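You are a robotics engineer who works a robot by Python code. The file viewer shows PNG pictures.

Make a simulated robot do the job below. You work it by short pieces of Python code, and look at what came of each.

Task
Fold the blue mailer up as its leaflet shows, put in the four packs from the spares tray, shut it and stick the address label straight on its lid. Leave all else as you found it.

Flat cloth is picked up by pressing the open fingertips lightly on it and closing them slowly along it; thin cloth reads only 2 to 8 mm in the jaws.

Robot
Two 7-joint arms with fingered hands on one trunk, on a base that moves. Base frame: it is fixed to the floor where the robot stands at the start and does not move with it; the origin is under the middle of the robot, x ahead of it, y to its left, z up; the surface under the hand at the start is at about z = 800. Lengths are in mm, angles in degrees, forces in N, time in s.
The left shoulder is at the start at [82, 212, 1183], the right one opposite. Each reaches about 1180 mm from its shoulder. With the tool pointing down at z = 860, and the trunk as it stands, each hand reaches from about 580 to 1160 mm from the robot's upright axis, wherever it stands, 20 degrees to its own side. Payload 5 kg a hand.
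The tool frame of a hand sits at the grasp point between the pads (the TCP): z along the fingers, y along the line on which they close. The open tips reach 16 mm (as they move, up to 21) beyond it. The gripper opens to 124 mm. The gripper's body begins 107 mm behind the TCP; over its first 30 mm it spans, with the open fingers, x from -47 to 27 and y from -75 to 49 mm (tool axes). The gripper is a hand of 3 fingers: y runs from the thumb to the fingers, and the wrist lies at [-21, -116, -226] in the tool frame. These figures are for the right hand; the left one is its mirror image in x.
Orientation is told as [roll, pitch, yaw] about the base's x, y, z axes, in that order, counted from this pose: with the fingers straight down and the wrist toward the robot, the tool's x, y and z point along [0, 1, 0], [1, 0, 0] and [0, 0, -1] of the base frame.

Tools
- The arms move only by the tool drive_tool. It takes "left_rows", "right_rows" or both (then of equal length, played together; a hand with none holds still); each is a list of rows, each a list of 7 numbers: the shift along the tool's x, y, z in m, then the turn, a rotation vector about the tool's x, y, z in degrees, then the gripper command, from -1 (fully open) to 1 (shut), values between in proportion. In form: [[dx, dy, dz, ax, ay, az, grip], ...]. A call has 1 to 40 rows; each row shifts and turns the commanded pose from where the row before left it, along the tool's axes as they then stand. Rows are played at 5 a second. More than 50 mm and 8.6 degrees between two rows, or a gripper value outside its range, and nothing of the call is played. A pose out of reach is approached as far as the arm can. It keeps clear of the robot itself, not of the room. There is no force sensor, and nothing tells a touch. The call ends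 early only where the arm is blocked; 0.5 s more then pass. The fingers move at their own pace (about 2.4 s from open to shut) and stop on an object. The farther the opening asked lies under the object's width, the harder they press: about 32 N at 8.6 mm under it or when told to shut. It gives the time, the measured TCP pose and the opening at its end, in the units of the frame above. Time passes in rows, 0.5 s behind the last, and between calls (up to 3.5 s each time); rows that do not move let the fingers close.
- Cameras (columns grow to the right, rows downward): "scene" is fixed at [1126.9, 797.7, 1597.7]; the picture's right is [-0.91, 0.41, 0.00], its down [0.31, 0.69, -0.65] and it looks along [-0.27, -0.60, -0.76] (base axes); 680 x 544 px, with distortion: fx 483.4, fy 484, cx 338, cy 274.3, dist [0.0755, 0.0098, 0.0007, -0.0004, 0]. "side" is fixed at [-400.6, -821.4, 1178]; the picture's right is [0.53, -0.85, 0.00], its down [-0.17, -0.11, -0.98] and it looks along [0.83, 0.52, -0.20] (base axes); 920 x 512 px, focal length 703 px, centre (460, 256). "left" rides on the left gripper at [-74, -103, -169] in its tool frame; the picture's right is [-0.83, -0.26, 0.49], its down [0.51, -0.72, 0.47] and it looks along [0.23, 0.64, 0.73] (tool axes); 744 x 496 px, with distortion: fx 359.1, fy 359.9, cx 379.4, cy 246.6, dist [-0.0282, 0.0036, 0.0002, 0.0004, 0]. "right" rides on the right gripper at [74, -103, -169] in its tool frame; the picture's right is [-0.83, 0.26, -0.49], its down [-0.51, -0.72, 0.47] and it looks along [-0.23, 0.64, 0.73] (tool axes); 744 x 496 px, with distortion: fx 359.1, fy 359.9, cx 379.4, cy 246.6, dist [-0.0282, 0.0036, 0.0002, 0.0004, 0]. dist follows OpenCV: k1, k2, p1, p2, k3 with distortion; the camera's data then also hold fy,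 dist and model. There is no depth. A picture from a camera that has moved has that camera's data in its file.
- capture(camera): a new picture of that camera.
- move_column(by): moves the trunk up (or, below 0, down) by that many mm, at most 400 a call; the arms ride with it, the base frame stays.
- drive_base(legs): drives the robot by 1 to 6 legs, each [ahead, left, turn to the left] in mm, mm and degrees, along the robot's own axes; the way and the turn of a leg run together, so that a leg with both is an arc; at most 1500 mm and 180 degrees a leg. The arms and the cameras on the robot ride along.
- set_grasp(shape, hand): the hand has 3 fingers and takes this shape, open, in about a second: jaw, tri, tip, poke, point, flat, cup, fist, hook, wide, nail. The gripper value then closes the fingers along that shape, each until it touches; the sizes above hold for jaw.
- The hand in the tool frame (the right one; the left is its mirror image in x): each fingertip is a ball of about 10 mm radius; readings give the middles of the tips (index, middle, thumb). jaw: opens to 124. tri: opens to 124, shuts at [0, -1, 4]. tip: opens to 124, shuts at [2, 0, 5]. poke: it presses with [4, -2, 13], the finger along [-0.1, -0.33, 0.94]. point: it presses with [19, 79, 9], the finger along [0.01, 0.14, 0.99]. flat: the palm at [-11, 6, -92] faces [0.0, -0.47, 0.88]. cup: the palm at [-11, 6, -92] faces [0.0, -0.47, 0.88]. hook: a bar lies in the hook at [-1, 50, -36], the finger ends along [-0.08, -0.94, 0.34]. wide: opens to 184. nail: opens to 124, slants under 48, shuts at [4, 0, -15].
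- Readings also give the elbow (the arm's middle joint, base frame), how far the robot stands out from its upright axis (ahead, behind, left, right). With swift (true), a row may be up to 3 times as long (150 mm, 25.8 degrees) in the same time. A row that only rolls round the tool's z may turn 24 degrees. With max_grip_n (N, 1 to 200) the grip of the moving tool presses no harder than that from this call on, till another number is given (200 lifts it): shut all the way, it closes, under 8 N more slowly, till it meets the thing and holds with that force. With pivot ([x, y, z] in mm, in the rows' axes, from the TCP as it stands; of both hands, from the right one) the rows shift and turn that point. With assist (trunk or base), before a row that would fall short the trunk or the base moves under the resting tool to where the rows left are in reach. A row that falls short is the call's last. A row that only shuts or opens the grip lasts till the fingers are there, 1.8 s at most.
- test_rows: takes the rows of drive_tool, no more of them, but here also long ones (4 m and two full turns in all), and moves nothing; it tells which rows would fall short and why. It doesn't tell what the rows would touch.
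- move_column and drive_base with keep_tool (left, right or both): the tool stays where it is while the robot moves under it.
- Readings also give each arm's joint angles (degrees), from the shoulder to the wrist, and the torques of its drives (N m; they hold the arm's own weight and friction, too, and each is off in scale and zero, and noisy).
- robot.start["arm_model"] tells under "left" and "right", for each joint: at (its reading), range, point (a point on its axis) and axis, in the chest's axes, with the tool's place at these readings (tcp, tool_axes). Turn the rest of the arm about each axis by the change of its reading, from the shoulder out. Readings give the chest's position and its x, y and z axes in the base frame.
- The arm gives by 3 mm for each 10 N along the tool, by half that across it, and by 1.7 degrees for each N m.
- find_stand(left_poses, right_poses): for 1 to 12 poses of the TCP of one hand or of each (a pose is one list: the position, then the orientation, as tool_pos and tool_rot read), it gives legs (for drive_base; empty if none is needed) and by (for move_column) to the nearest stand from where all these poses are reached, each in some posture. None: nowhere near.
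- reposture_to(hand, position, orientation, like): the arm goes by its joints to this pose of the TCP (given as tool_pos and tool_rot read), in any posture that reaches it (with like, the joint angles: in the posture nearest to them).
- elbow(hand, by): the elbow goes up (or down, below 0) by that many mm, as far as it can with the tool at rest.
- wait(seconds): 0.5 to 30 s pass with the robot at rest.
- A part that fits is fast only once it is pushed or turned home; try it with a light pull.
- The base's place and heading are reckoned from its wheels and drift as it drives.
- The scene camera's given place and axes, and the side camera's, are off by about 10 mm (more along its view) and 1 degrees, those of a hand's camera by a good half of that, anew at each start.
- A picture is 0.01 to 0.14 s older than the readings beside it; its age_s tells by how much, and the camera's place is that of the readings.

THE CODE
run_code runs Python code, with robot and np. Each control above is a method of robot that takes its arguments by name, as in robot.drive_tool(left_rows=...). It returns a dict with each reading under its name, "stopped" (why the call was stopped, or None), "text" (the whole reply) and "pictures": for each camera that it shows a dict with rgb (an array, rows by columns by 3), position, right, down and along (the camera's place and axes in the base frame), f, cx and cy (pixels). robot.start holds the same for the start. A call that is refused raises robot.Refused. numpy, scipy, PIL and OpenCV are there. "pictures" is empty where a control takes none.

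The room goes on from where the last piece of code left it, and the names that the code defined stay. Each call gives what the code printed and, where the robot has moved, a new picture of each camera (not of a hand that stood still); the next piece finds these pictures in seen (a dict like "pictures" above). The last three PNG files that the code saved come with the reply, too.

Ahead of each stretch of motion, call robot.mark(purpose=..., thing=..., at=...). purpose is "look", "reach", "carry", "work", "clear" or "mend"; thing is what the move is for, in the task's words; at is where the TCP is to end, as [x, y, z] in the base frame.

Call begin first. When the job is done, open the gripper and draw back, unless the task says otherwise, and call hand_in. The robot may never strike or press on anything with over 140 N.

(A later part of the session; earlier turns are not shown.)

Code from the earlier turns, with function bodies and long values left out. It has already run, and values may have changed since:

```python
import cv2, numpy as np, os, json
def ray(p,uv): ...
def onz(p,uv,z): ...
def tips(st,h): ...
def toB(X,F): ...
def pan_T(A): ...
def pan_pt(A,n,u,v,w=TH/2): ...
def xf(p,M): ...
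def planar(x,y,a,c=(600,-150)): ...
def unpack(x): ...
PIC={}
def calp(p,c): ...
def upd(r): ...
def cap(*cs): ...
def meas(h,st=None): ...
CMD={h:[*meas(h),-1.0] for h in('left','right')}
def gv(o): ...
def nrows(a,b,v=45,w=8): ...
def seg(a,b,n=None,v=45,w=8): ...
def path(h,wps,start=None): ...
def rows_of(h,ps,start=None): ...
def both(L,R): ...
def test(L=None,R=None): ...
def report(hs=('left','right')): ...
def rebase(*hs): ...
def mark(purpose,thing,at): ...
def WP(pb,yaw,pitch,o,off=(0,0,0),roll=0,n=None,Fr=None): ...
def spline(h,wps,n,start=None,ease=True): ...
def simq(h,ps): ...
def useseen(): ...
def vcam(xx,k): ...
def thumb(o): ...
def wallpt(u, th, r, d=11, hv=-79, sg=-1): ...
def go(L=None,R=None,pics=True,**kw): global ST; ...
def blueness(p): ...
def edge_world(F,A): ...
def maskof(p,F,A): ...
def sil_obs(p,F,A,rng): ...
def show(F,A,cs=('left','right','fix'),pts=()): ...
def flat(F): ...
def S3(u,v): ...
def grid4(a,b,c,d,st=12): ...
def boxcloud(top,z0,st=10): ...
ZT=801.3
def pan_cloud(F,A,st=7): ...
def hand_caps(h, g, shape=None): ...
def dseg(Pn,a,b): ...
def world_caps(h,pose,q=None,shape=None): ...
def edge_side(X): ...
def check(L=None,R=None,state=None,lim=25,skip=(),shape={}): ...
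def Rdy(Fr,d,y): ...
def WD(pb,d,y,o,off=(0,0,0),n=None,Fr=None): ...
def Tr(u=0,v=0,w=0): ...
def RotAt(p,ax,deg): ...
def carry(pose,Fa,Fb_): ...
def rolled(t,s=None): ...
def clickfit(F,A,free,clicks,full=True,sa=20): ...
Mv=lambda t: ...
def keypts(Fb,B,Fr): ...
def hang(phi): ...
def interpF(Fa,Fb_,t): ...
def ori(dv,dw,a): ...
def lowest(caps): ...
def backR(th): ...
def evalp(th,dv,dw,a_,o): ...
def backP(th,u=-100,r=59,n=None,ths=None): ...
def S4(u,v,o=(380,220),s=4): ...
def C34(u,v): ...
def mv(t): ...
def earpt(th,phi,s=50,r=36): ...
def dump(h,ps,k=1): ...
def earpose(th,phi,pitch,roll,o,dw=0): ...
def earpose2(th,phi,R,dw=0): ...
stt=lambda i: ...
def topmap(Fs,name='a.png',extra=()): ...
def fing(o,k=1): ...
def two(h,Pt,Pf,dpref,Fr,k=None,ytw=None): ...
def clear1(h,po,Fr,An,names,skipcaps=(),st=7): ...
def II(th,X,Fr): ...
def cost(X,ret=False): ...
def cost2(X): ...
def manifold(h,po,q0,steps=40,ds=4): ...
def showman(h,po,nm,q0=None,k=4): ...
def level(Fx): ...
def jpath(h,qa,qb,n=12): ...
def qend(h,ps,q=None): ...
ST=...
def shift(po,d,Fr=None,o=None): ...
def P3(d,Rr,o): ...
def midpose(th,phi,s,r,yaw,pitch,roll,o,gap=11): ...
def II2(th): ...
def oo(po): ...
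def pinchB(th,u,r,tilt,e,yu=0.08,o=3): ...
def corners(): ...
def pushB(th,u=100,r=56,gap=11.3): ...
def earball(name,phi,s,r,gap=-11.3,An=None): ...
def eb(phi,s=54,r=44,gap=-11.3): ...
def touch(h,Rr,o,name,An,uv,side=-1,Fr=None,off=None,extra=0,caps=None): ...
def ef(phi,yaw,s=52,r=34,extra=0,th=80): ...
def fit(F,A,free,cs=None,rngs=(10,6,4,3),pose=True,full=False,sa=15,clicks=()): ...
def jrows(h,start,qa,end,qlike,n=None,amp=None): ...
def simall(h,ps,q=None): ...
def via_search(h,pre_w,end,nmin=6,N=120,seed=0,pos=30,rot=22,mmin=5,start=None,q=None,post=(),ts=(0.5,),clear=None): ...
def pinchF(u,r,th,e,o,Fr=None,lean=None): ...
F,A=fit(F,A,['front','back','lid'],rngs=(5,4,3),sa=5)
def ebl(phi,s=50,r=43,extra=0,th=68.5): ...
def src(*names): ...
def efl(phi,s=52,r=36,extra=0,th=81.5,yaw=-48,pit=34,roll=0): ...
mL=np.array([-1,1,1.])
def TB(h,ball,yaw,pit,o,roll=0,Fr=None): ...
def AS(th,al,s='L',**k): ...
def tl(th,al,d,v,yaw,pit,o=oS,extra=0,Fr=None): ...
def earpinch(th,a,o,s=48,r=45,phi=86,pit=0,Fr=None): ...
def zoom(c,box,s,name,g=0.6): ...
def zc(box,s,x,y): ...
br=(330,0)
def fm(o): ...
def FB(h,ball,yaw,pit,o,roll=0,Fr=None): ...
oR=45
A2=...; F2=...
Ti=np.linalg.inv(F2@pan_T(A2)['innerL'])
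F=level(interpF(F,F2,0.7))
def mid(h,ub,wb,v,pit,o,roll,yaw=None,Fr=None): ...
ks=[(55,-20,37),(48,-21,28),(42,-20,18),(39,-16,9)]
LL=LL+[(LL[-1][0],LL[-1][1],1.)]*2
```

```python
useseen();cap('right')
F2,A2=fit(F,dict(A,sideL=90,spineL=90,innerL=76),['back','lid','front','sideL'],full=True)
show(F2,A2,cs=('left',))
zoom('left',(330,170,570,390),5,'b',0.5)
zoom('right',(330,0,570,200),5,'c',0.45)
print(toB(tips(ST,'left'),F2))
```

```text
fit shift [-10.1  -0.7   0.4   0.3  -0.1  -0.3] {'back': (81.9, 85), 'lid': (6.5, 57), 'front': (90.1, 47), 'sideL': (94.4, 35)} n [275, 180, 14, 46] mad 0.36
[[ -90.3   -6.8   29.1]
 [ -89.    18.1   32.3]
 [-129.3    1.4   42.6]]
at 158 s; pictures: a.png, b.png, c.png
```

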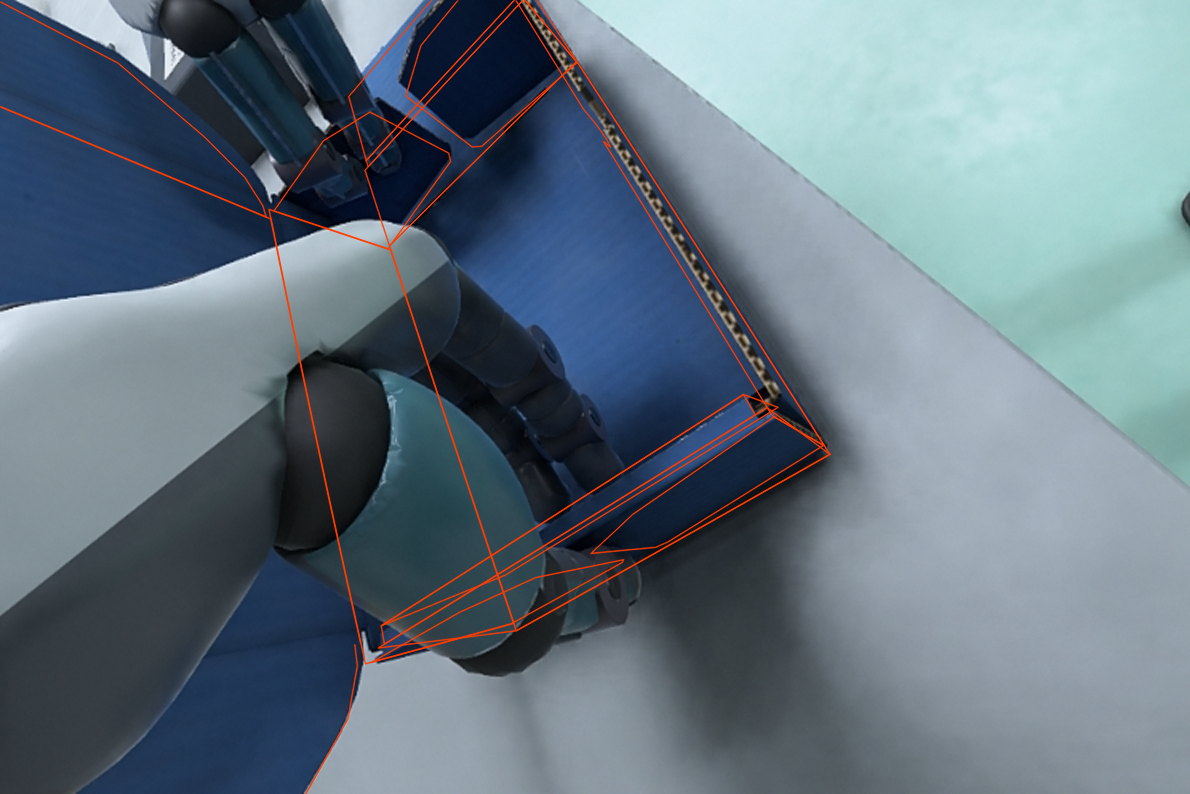

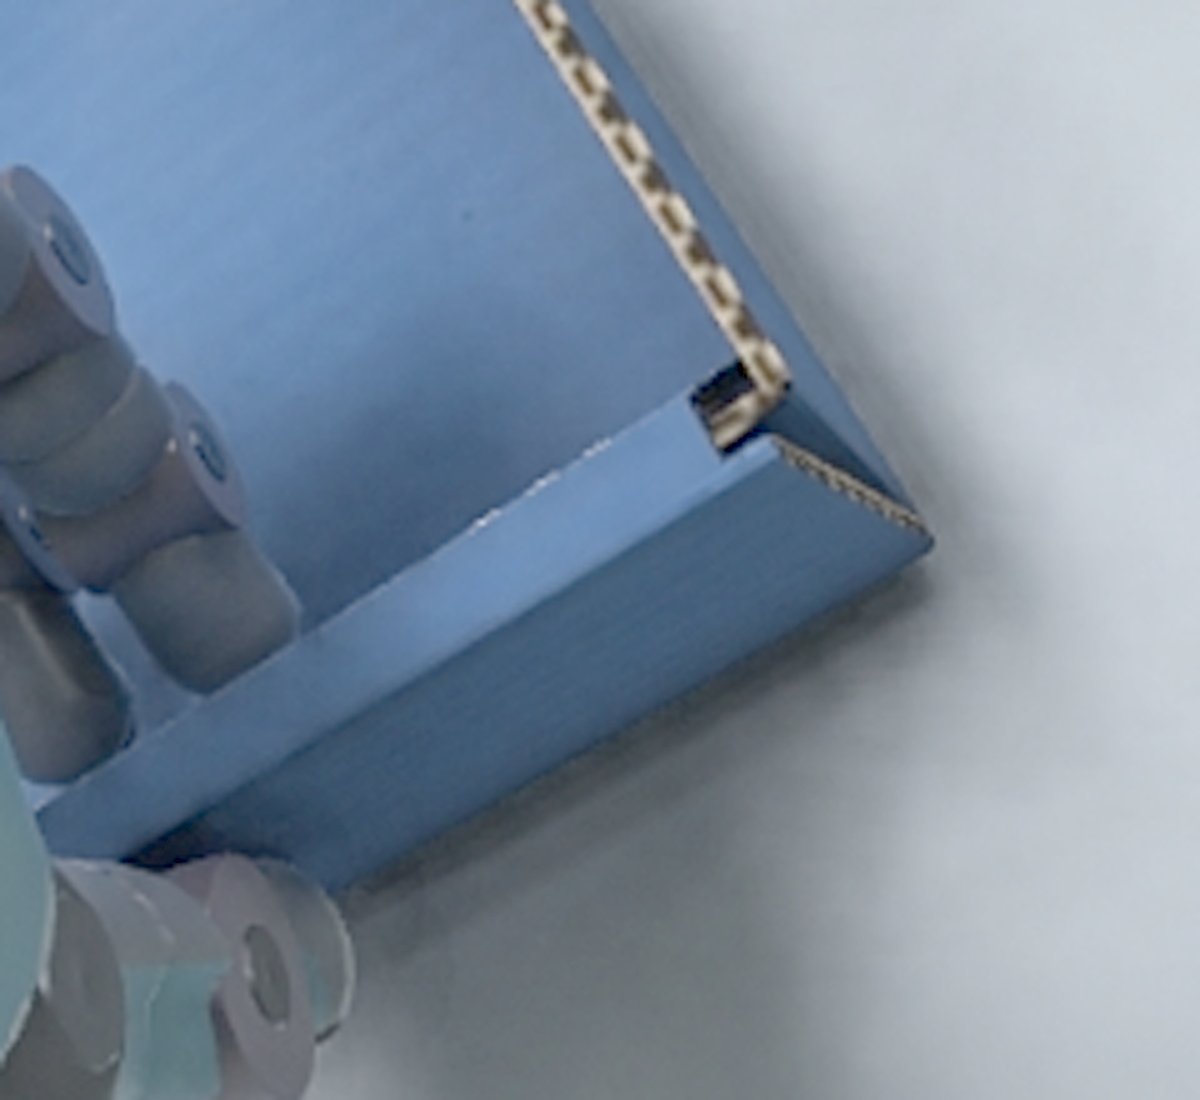

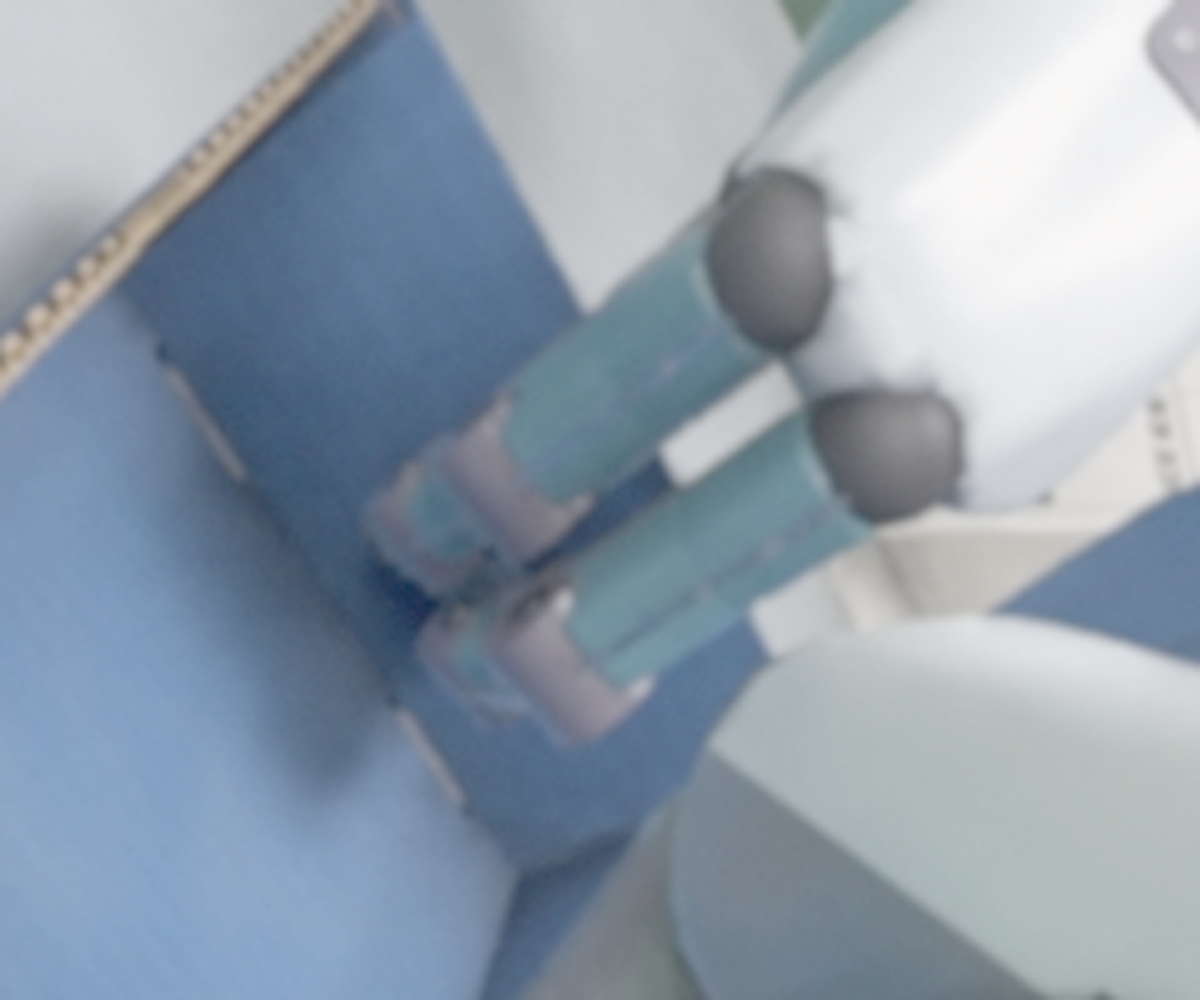

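```python
r_=robot.capture(camera='left');print(r_['text'][:900])
cl=[('left','sideL',-196,-79,zc((330,170),5,775,443)),('left','sideL',-123.5,-79.5,zc((330,170),5,930,540)),('left','front',-119,-151,zc((330,170),5,778,385)),('left','innerL',-273.5,-72.5,zc((330,170),5,690,398)),
('right','innerL',-273.5,72.5,zc(br,5,520,868)),('right','innerL',-273.5,-55,zc(br,5,162,350)),('right','innerL',-273.5,28,zc(br,5,392,700)),('side','front',119,-151,np.array([406,322.])),('side','front',-119,-80,np.array([341,329.])),('side','sideL',-196,-79,np.array([338.5,290.])),('side','sideR',273.5,72.5,np.array([547,371.5]))]
F3,A3=clickfit(F2,dict(A2,sideL=88,front=87),['sideL','spineL','innerL','front'],cl,full=False,sa=10)
print(toB(F3[:3,3],F),pan_pt(A3,'innerL',-273.5,0),pan_pt(A3,'innerL',-202.5,0),toB(tips(ST,'left'),F3))
show(F3,A3)
```

```text
taken
click [ 3.2 -0.2  0.   0.   0.   0.4] {'sideL': np.float64(89.2), 'spineL': np.float64(83.7), 'innerL': np.float64(83.0), 'front': np.float64(87.9)} [ 0.4  1.3  0.2 16.1  5.4  6.8  6.8  2.   0.6  0.2  1.3]
[-6.9 -0.9  0.4] [-99.8   0.    6.4] [-117.     0.    75.3] [[ -93.5   -5.9   29.1]
 [ -92.    19.    32.3]
 [-132.5    2.5   42.6]]
at 158 s; pictures: a.png, b.png, c.png
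```

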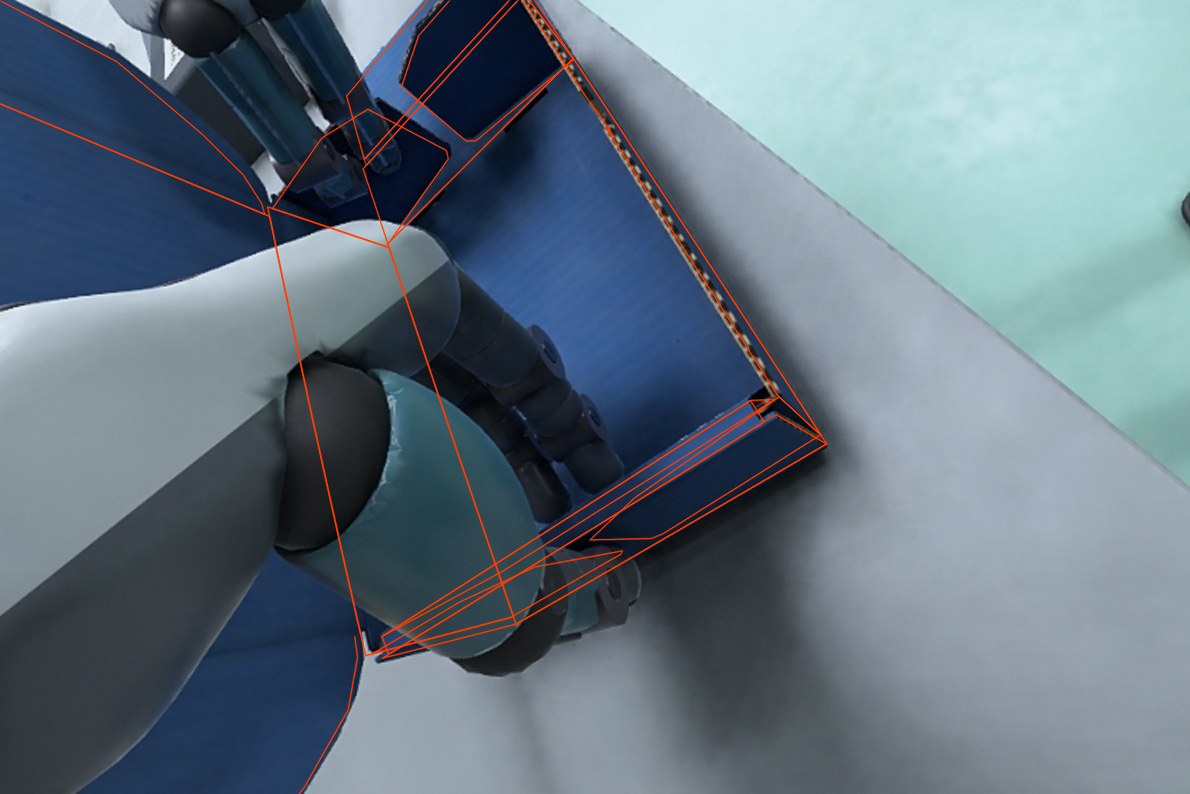

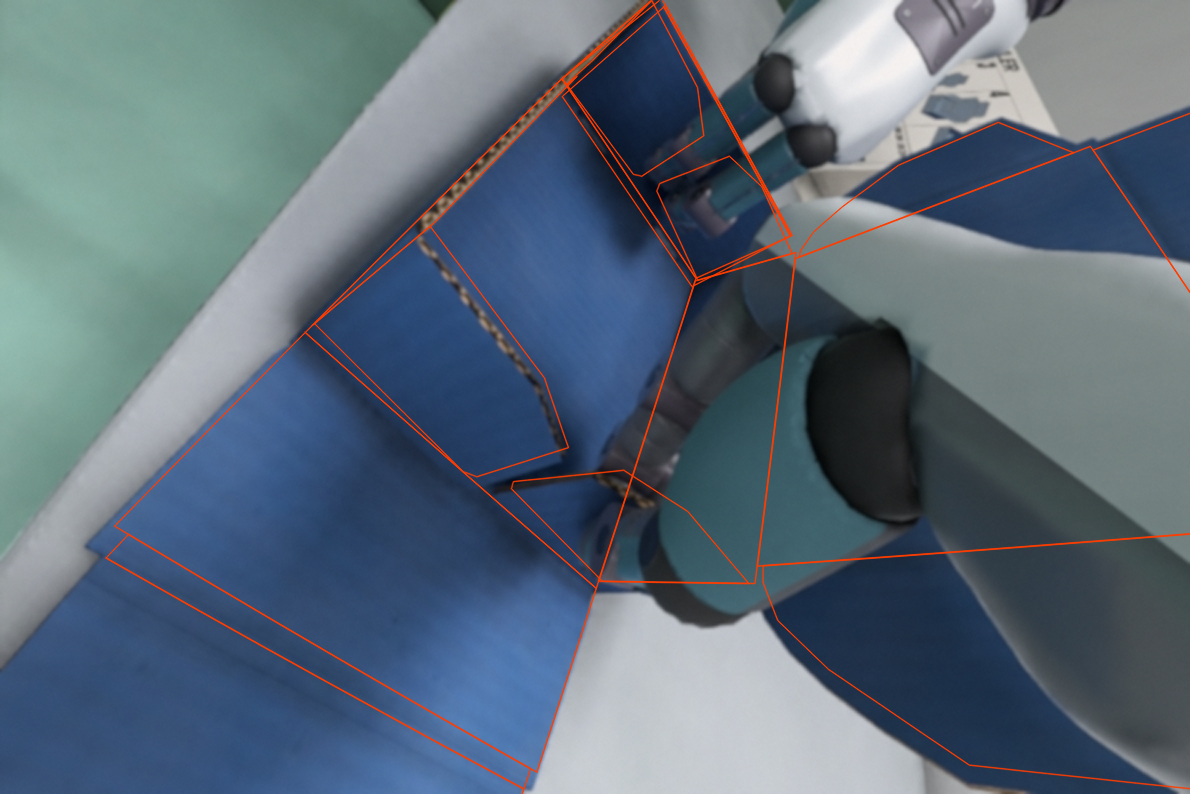

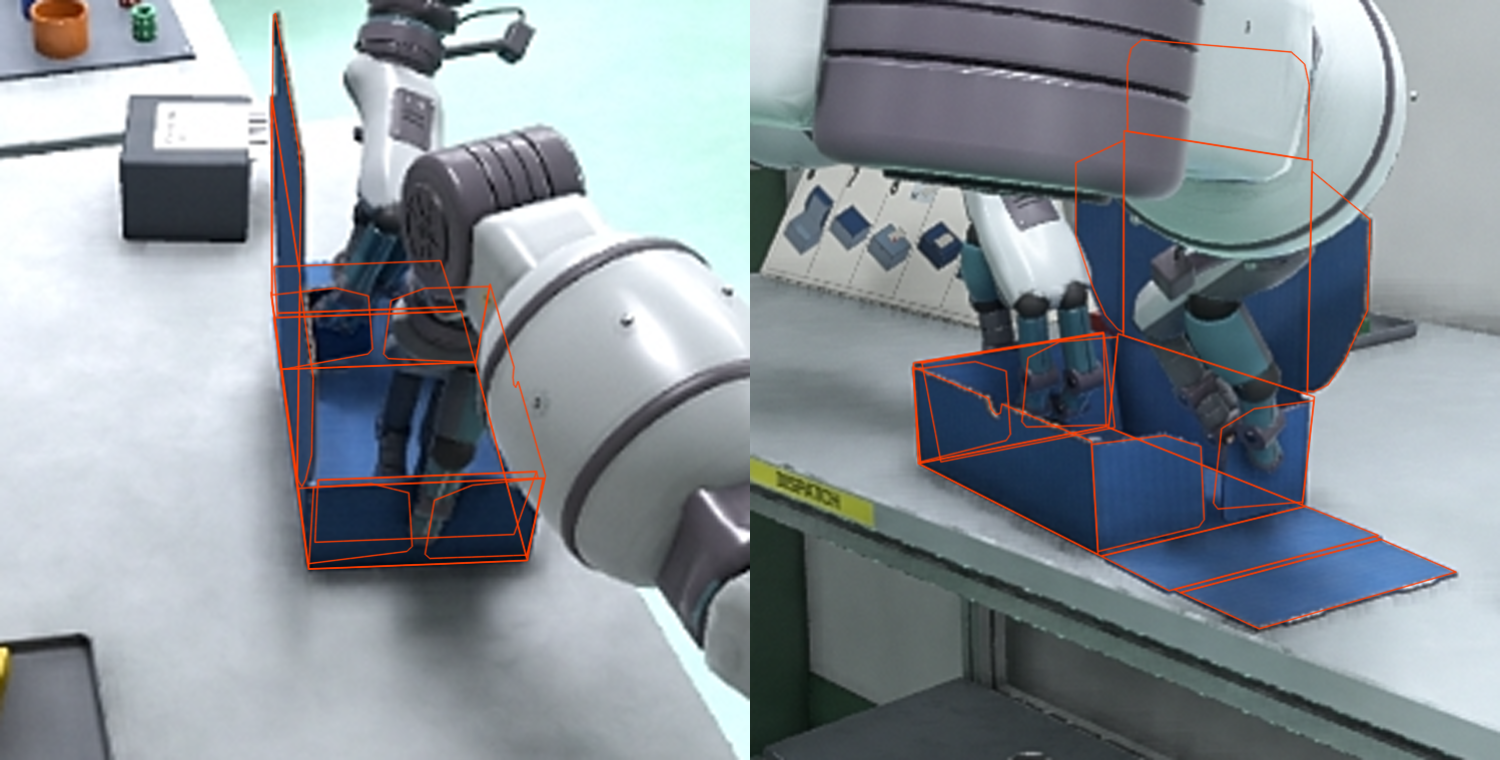

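```python
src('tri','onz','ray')
pl=[zc((330,170),5,*p) for p in[(475,525),(610,440)]];pr=[zc(br,5,*p) for p in[(243,475),(170,368)]]
for a_,b_ in zip(pl,pr):
    o1,d1=PIC['left']['position'],ray(PIC['left'],a_);o2,d2=PIC['right']['position'],ray(PIC['right'],b_)
    d1=np.array(d1).reshape(-1)[-3:];d2=np.array(d2).reshape(-1)[-3:]
    t=np.linalg.lstsq(np.c_[d1,-d2],np.array(o2)-o1,rcond=None)[0];print(toB(o1+d1*t[0],F3),toB(o2+d2*t[1],F3))
    for z in(3,5,7): print('  ',z,toB(onz(PIC['left'],a_,ZT+z),F3))
print('cam',toB(PIC['left']['position'],F3))
for p in[(720,455),(690,398),(775,443)]: print([toB(onz(PIC['left'],zc((330,170),5,*p),ZT+z),F3) for z in(73,76,79)])
zoom('side',(330,260,440,340),10,'a',0.5);zoom('scene',(350,140,440,215),11,'b',0.5);zoom('left',(200,350,320,440),8,'c',0.5)
```

```text
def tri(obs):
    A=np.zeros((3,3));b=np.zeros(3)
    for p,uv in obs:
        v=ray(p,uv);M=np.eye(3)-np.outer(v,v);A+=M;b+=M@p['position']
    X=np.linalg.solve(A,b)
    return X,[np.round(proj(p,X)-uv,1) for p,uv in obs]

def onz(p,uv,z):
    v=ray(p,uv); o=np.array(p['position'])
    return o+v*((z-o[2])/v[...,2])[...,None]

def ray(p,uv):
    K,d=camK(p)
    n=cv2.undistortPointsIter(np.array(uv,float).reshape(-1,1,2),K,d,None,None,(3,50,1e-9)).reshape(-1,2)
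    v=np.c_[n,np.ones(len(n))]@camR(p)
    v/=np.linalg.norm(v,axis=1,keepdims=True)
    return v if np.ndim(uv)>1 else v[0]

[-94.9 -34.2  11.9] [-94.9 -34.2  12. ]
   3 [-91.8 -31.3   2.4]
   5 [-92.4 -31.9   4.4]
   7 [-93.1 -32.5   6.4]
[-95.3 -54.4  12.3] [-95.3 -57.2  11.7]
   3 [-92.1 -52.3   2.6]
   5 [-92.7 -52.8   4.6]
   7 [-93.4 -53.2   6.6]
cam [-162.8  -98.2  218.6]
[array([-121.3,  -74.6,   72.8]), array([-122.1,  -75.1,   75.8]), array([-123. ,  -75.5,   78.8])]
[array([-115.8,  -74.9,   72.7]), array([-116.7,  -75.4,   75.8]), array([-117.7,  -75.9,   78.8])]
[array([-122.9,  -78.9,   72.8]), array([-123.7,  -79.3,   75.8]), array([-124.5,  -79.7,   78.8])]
at 158 s; pictures: a.png, b.png, c.png
```

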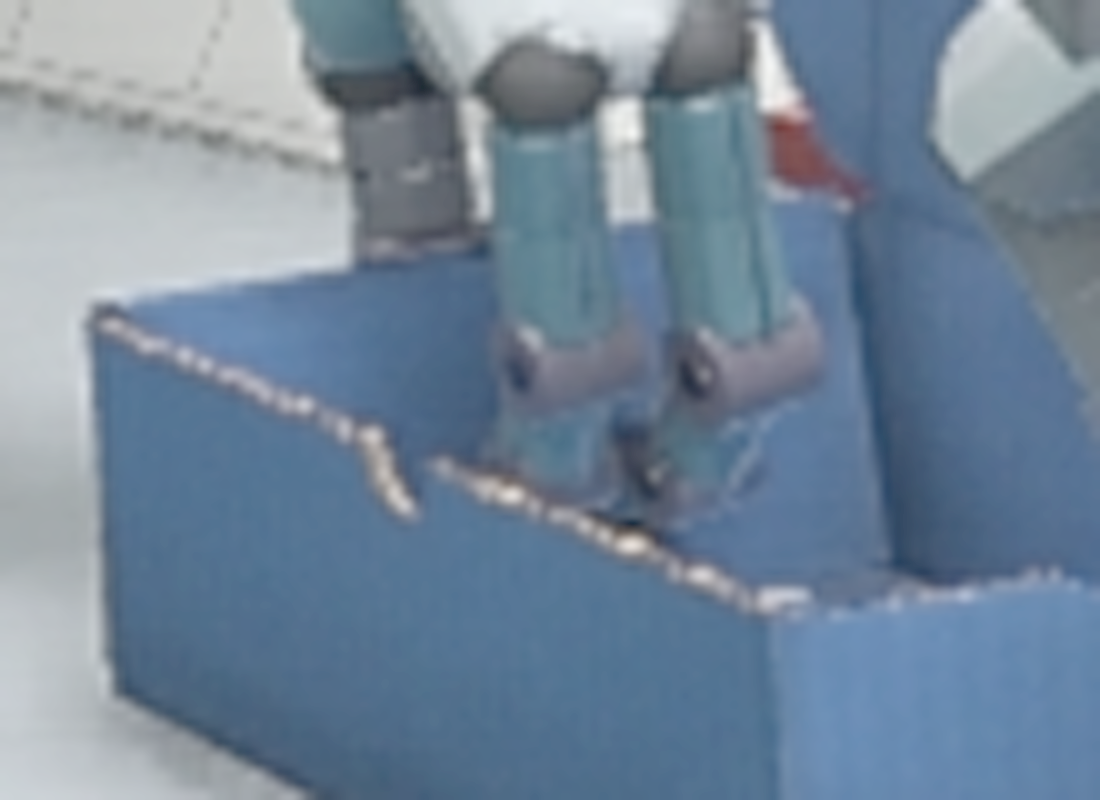

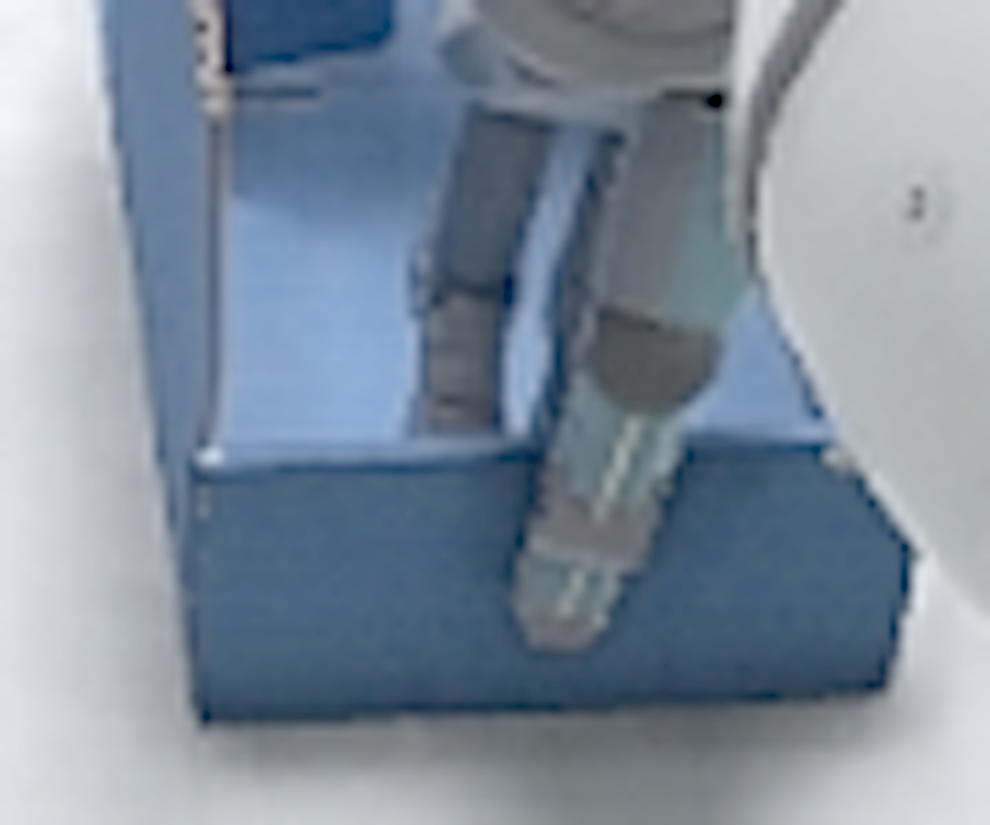

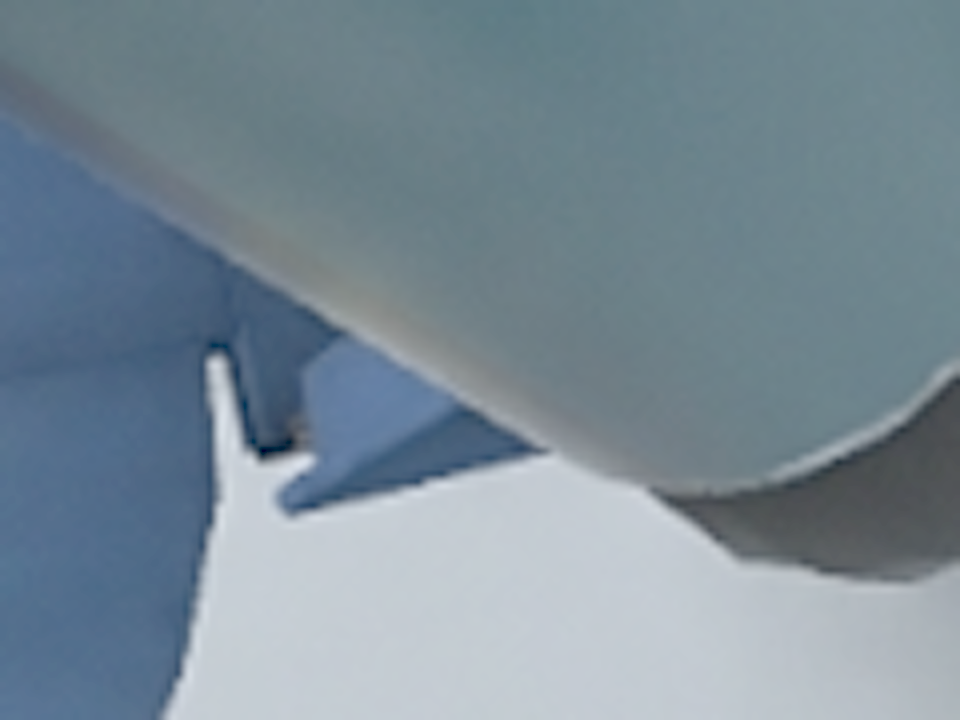

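```python
Fk=F.copy();F=level(F3);A.update(sideL=89.5,spineL=88,innerL=74,back=82,lid=6.5,front=88)
cur=tuple(CMD['left']);c0=toB(cur[0]+cur[1]@np.array([0,0,4.]),F);print(c0)
LL=[]
for t in(0.25,0.5,0.75,1):
    p,R,g=WP(c0+np.array([0,0,1.5*t]),-90,-16+20*t,0,off=(0,0,4),roll=7);LL.append((p,R,1.))
dump(0,[cur]+LL)
mark('work','blue mailer: press the left inner wall home',LL[-1][0])
go(LL,None)
```

```text
[-112.6    5.2   35. ]
0 [-111.5    4.7   38.8] d [-28.  12. -95.] y [ 96.   3. -27.] g 1.0
1 [-111.9    4.7   39.3] d [-19.  12. -97.] y [ 98.   2. -19.] g 1.0
2 [-112.2    4.7   39.7] d [-10.  12. -99.] y [ 99.   1. -10.] g 1.0
3 [-112.6    4.7   40.1] d [ -2.  12. -99.] y [100.   0.  -2.] g 1.0
4 [-112.9    4.7   40.5] d [  7.  12. -99.] y [100.  -1.   7.] g 1.0
t 159.3
left B [-112.6    0.8   40.4] err [ 0.3 -3.8 -0.1] rot [ 0.3  0.3 -0.1] open 9.2 q [84.4, 55.0, -59.7, 113.9, 86.5, -58.4, -34.7] elbow [-615. -246.  216.]
   tips [[-99.6, -8.0, 35.4], [-98.4, 15.4, 39.7], [-122.7, 0.5, 38.8]] tool [[-9.4, 12.7, 4.7], [14.4, 13.9, 3.5], [-0.6, -10.2, 0.9]] tq [30.67, 5.17, 14.8, 1.01, 1.03, 2.15, -0.79]
right B [124.8  29.9  51.6] err [-1.3 -0.3  0.2] rot [-0.  -0.1 -0.3] open 0.1 q [117.1, 51.0, -98.6, 105.6, 104.6, -40.7, -63.8] elbow [ 527. -358.  355.]
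   tips [[121.2, 26.5, 45.0], [118.8, 45.5, 53.6], [137.7, 32.4, 48.8]] tool [[5.6, 3.6, 4.9], [-15.3, 5.6, 4.0], [-1.0, -13.0, 3.4]] tq [34.78, -0.32, 17.85, 2.43, 0.84, 0.93, 0.33]
at 159 s; pictures: scene, left, side
```

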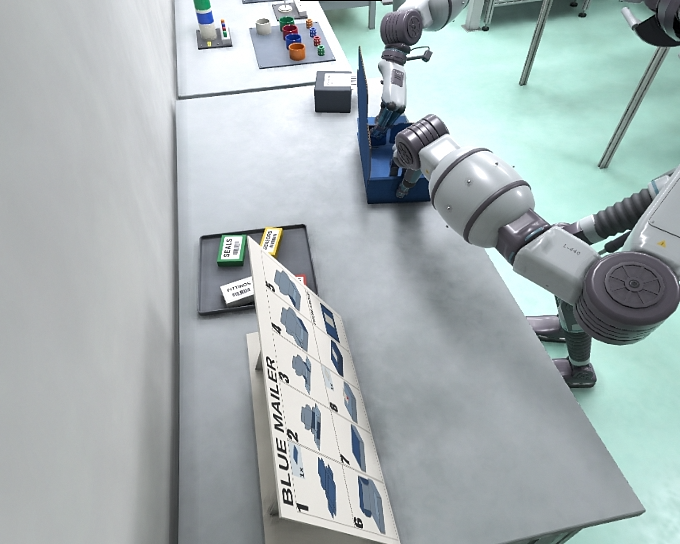

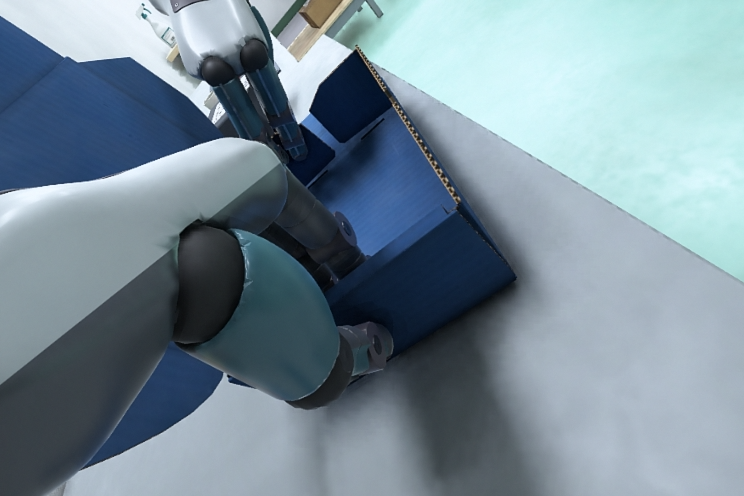

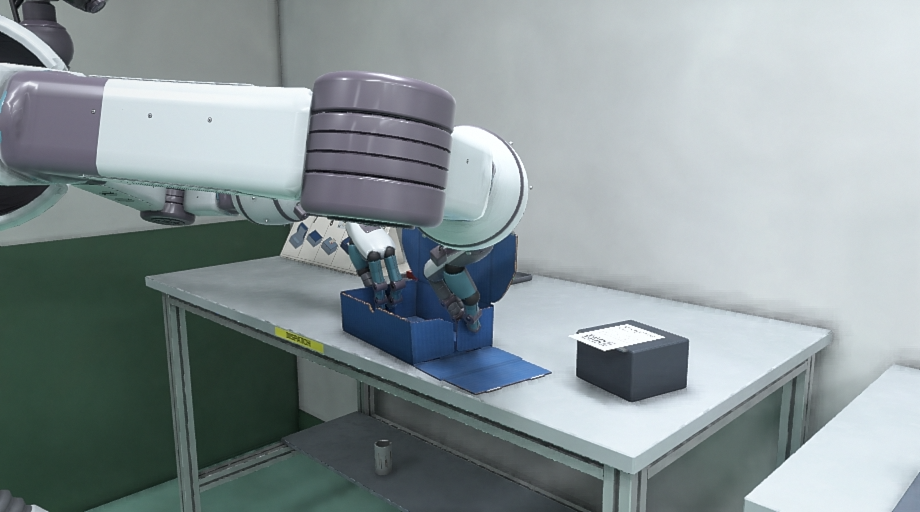

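```python
useseen();cap('right')
F2,A2=fit(F@Tr(8,0,0),dict(A,sideL=90,spineL=80,innerL=100),['back','lid','front','sideL'],full=True)
zoom('left',(330,140,570,360),5,'a',0.5)
zoom('right',(330,0,570,200),5,'b',0.45)
zoom('side',(330,260,440,340),10,'c',0.5)
print(toB(tips(ST,'left'),F2))
```

```text
fit shift [-2.4  0.5  0.4  0.4 -0.2 -0.2] {'back': (81.9, 85), 'lid': (6.9, 55), 'front': (89.4, 48), 'sideL': (90.3, 28)} n [268, 173, 31, 49] mad 0.5
[[-105.1   -8.7   35.5]
 [-104.    14.7   39.6]
 [-128.2   -0.3   38.9]]
at 159 s; pictures: a.png, b.png, c.png
```

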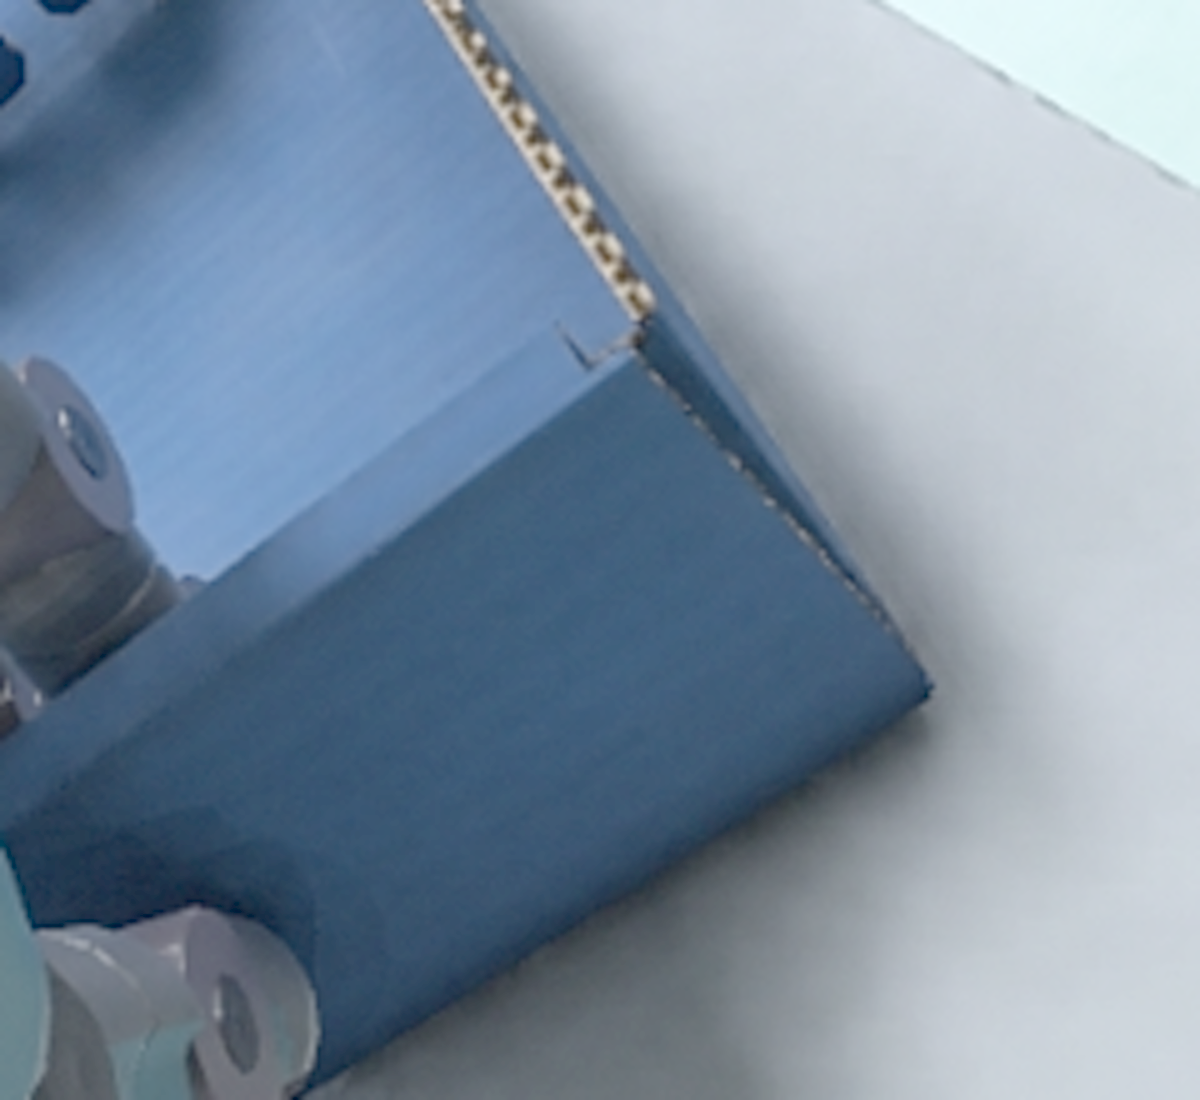

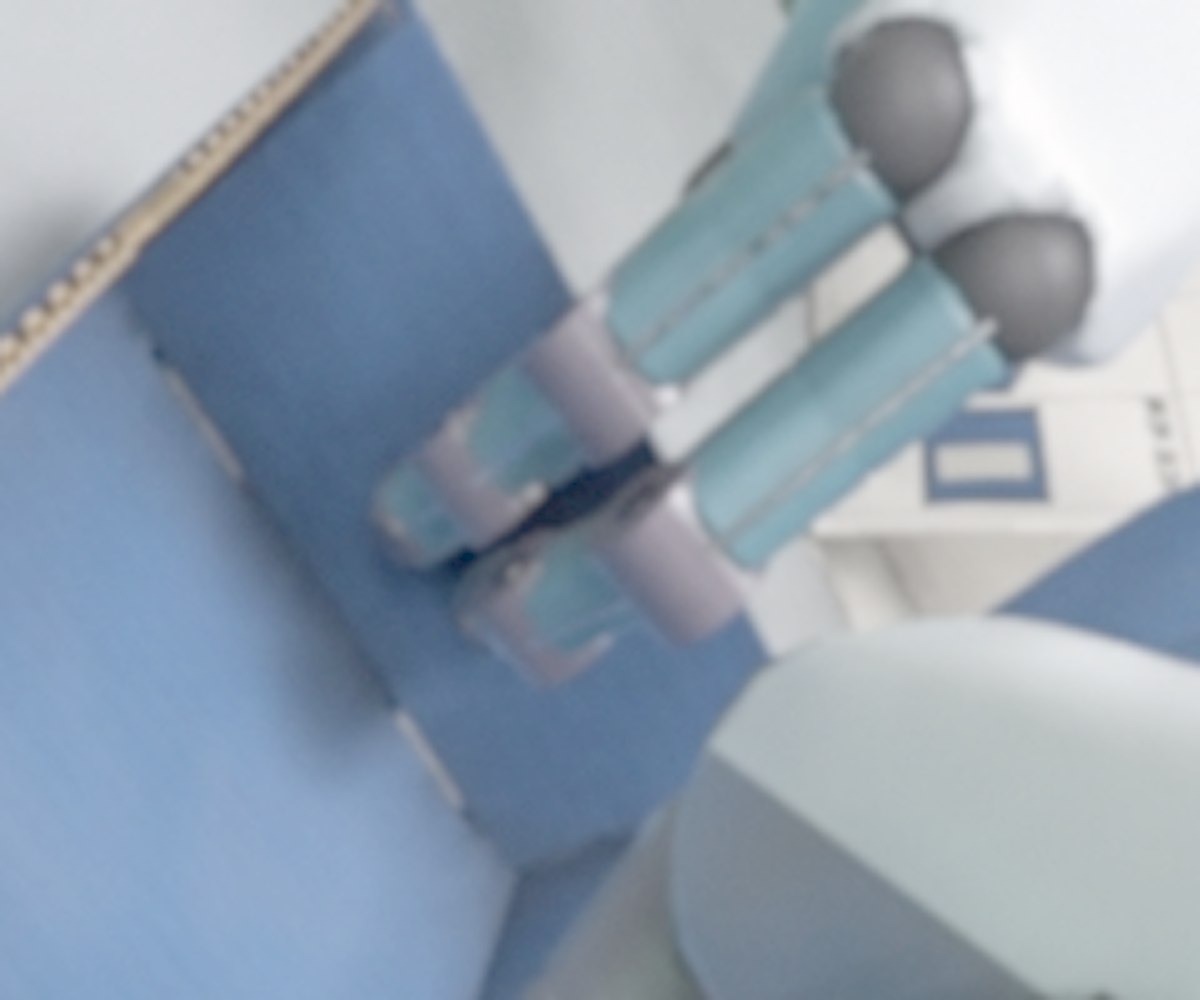

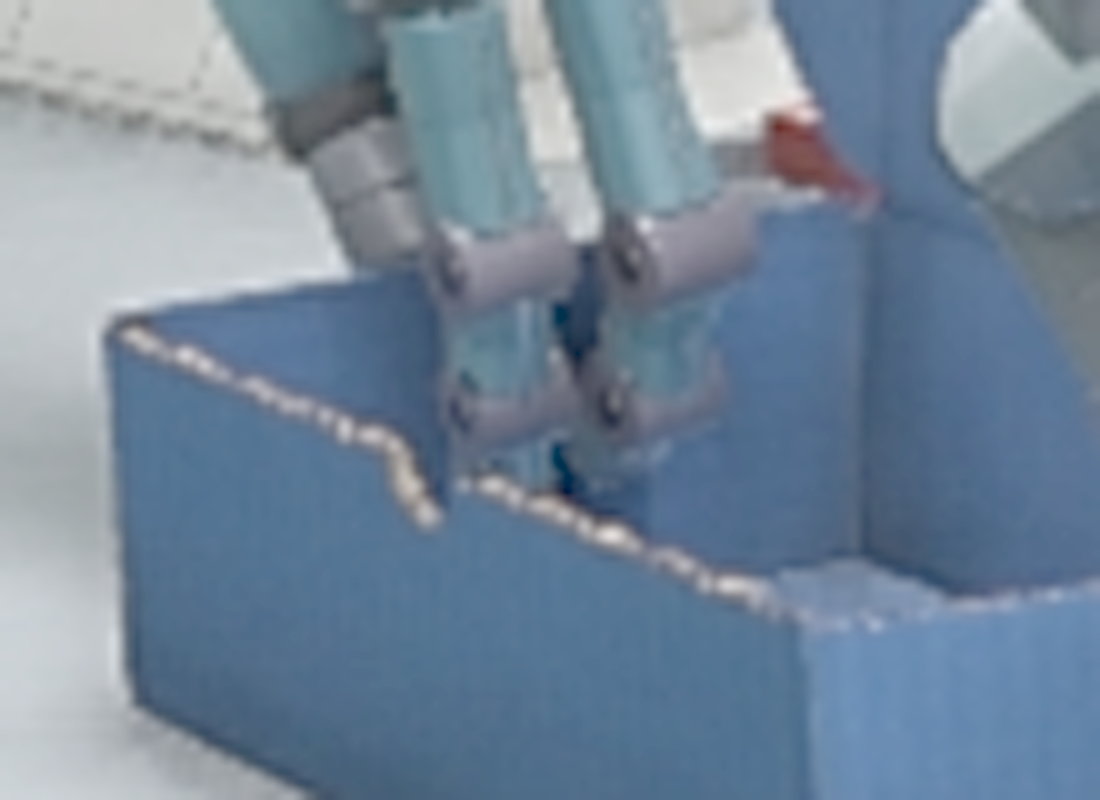

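```python
def onplane(c,uv,Fr,ax,val):
    p=PIC[c];o=toB(np.array(p['position']),Fr);d=Fr[:3,:3].T@ray(p,uv);return o+d*(val-o[ax])/d[ax]
Fm=level(F2)@Tr(0,0,0)
print('cam',toB(PIC['left']['position'],Fm),toB(PIC['right']['position'],Fm))
for nm,p in[('spine in',(555,322)),('spine notch',(590,368)),('outer top',(635,355)),('outer bot',(930,690)),('front top',(645,305))]:
    uv=zc((330,140),5,*p);print(nm,[np.round(onplane('left',uv,Fm,2,z),1) for z in((74,77,80) if 'bot' not in nm else (1,))])
for nm,p in[('bead',(168,368)),('bead',(240,478)),('bead2',(400,712)),('bead2',(462,805)),('foot',(320,590)),('foot',(515,870)),('top',(500,175)),('top',(560,280))]:
    print(nm,np.round(onplane('right',zc(br,5,*p),Fm,0,-114.5),1))
zoom('right',(345,55,425,135),14,'a',0.4);zoom('right',(390,120,460,190),14,'b',0.4)
```

```text
cam [-229.8  -98.4  188.8] [223.6 -93.7 178.9]
spine in [array([-110.4,  -78. ,   74. ]), array([-113.5,  -78.5,   77. ]), array([-116.6,  -79. ,   80. ])]
spine notch [array([-117.7,  -78.6,   74. ]), array([-120.7,  -79.1,   77. ]), array([-123.6,  -79.7,   80. ])]
outer top [array([-119.7,  -82.6,   74. ]), array([-122.6,  -83. ,   77. ]), array([-125.5,  -83.4,   80. ])]
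outer bot [array([-119.7,  -81.2,    1. ])]
front top [array([-115.6,  -85.5,   74. ]), array([-118.5,  -85.9,   77. ]), array([-121.5,  -86.2,   80. ])]
bead [-114.5  -56.8    4.3]
bead [-114.5  -32.4    3.9]
bead2 [-114.5   25.7    4.6]
bead2 [-114.5   50.9    4.6]
foot [-114.5   -5.2    4.9]
foot [-114.5   70.4    6.7]
top [-114.5  -51.    76.3]
top [-114.5  -31.1   76.6]
at 159 s; pictures: a.png, b.png
```

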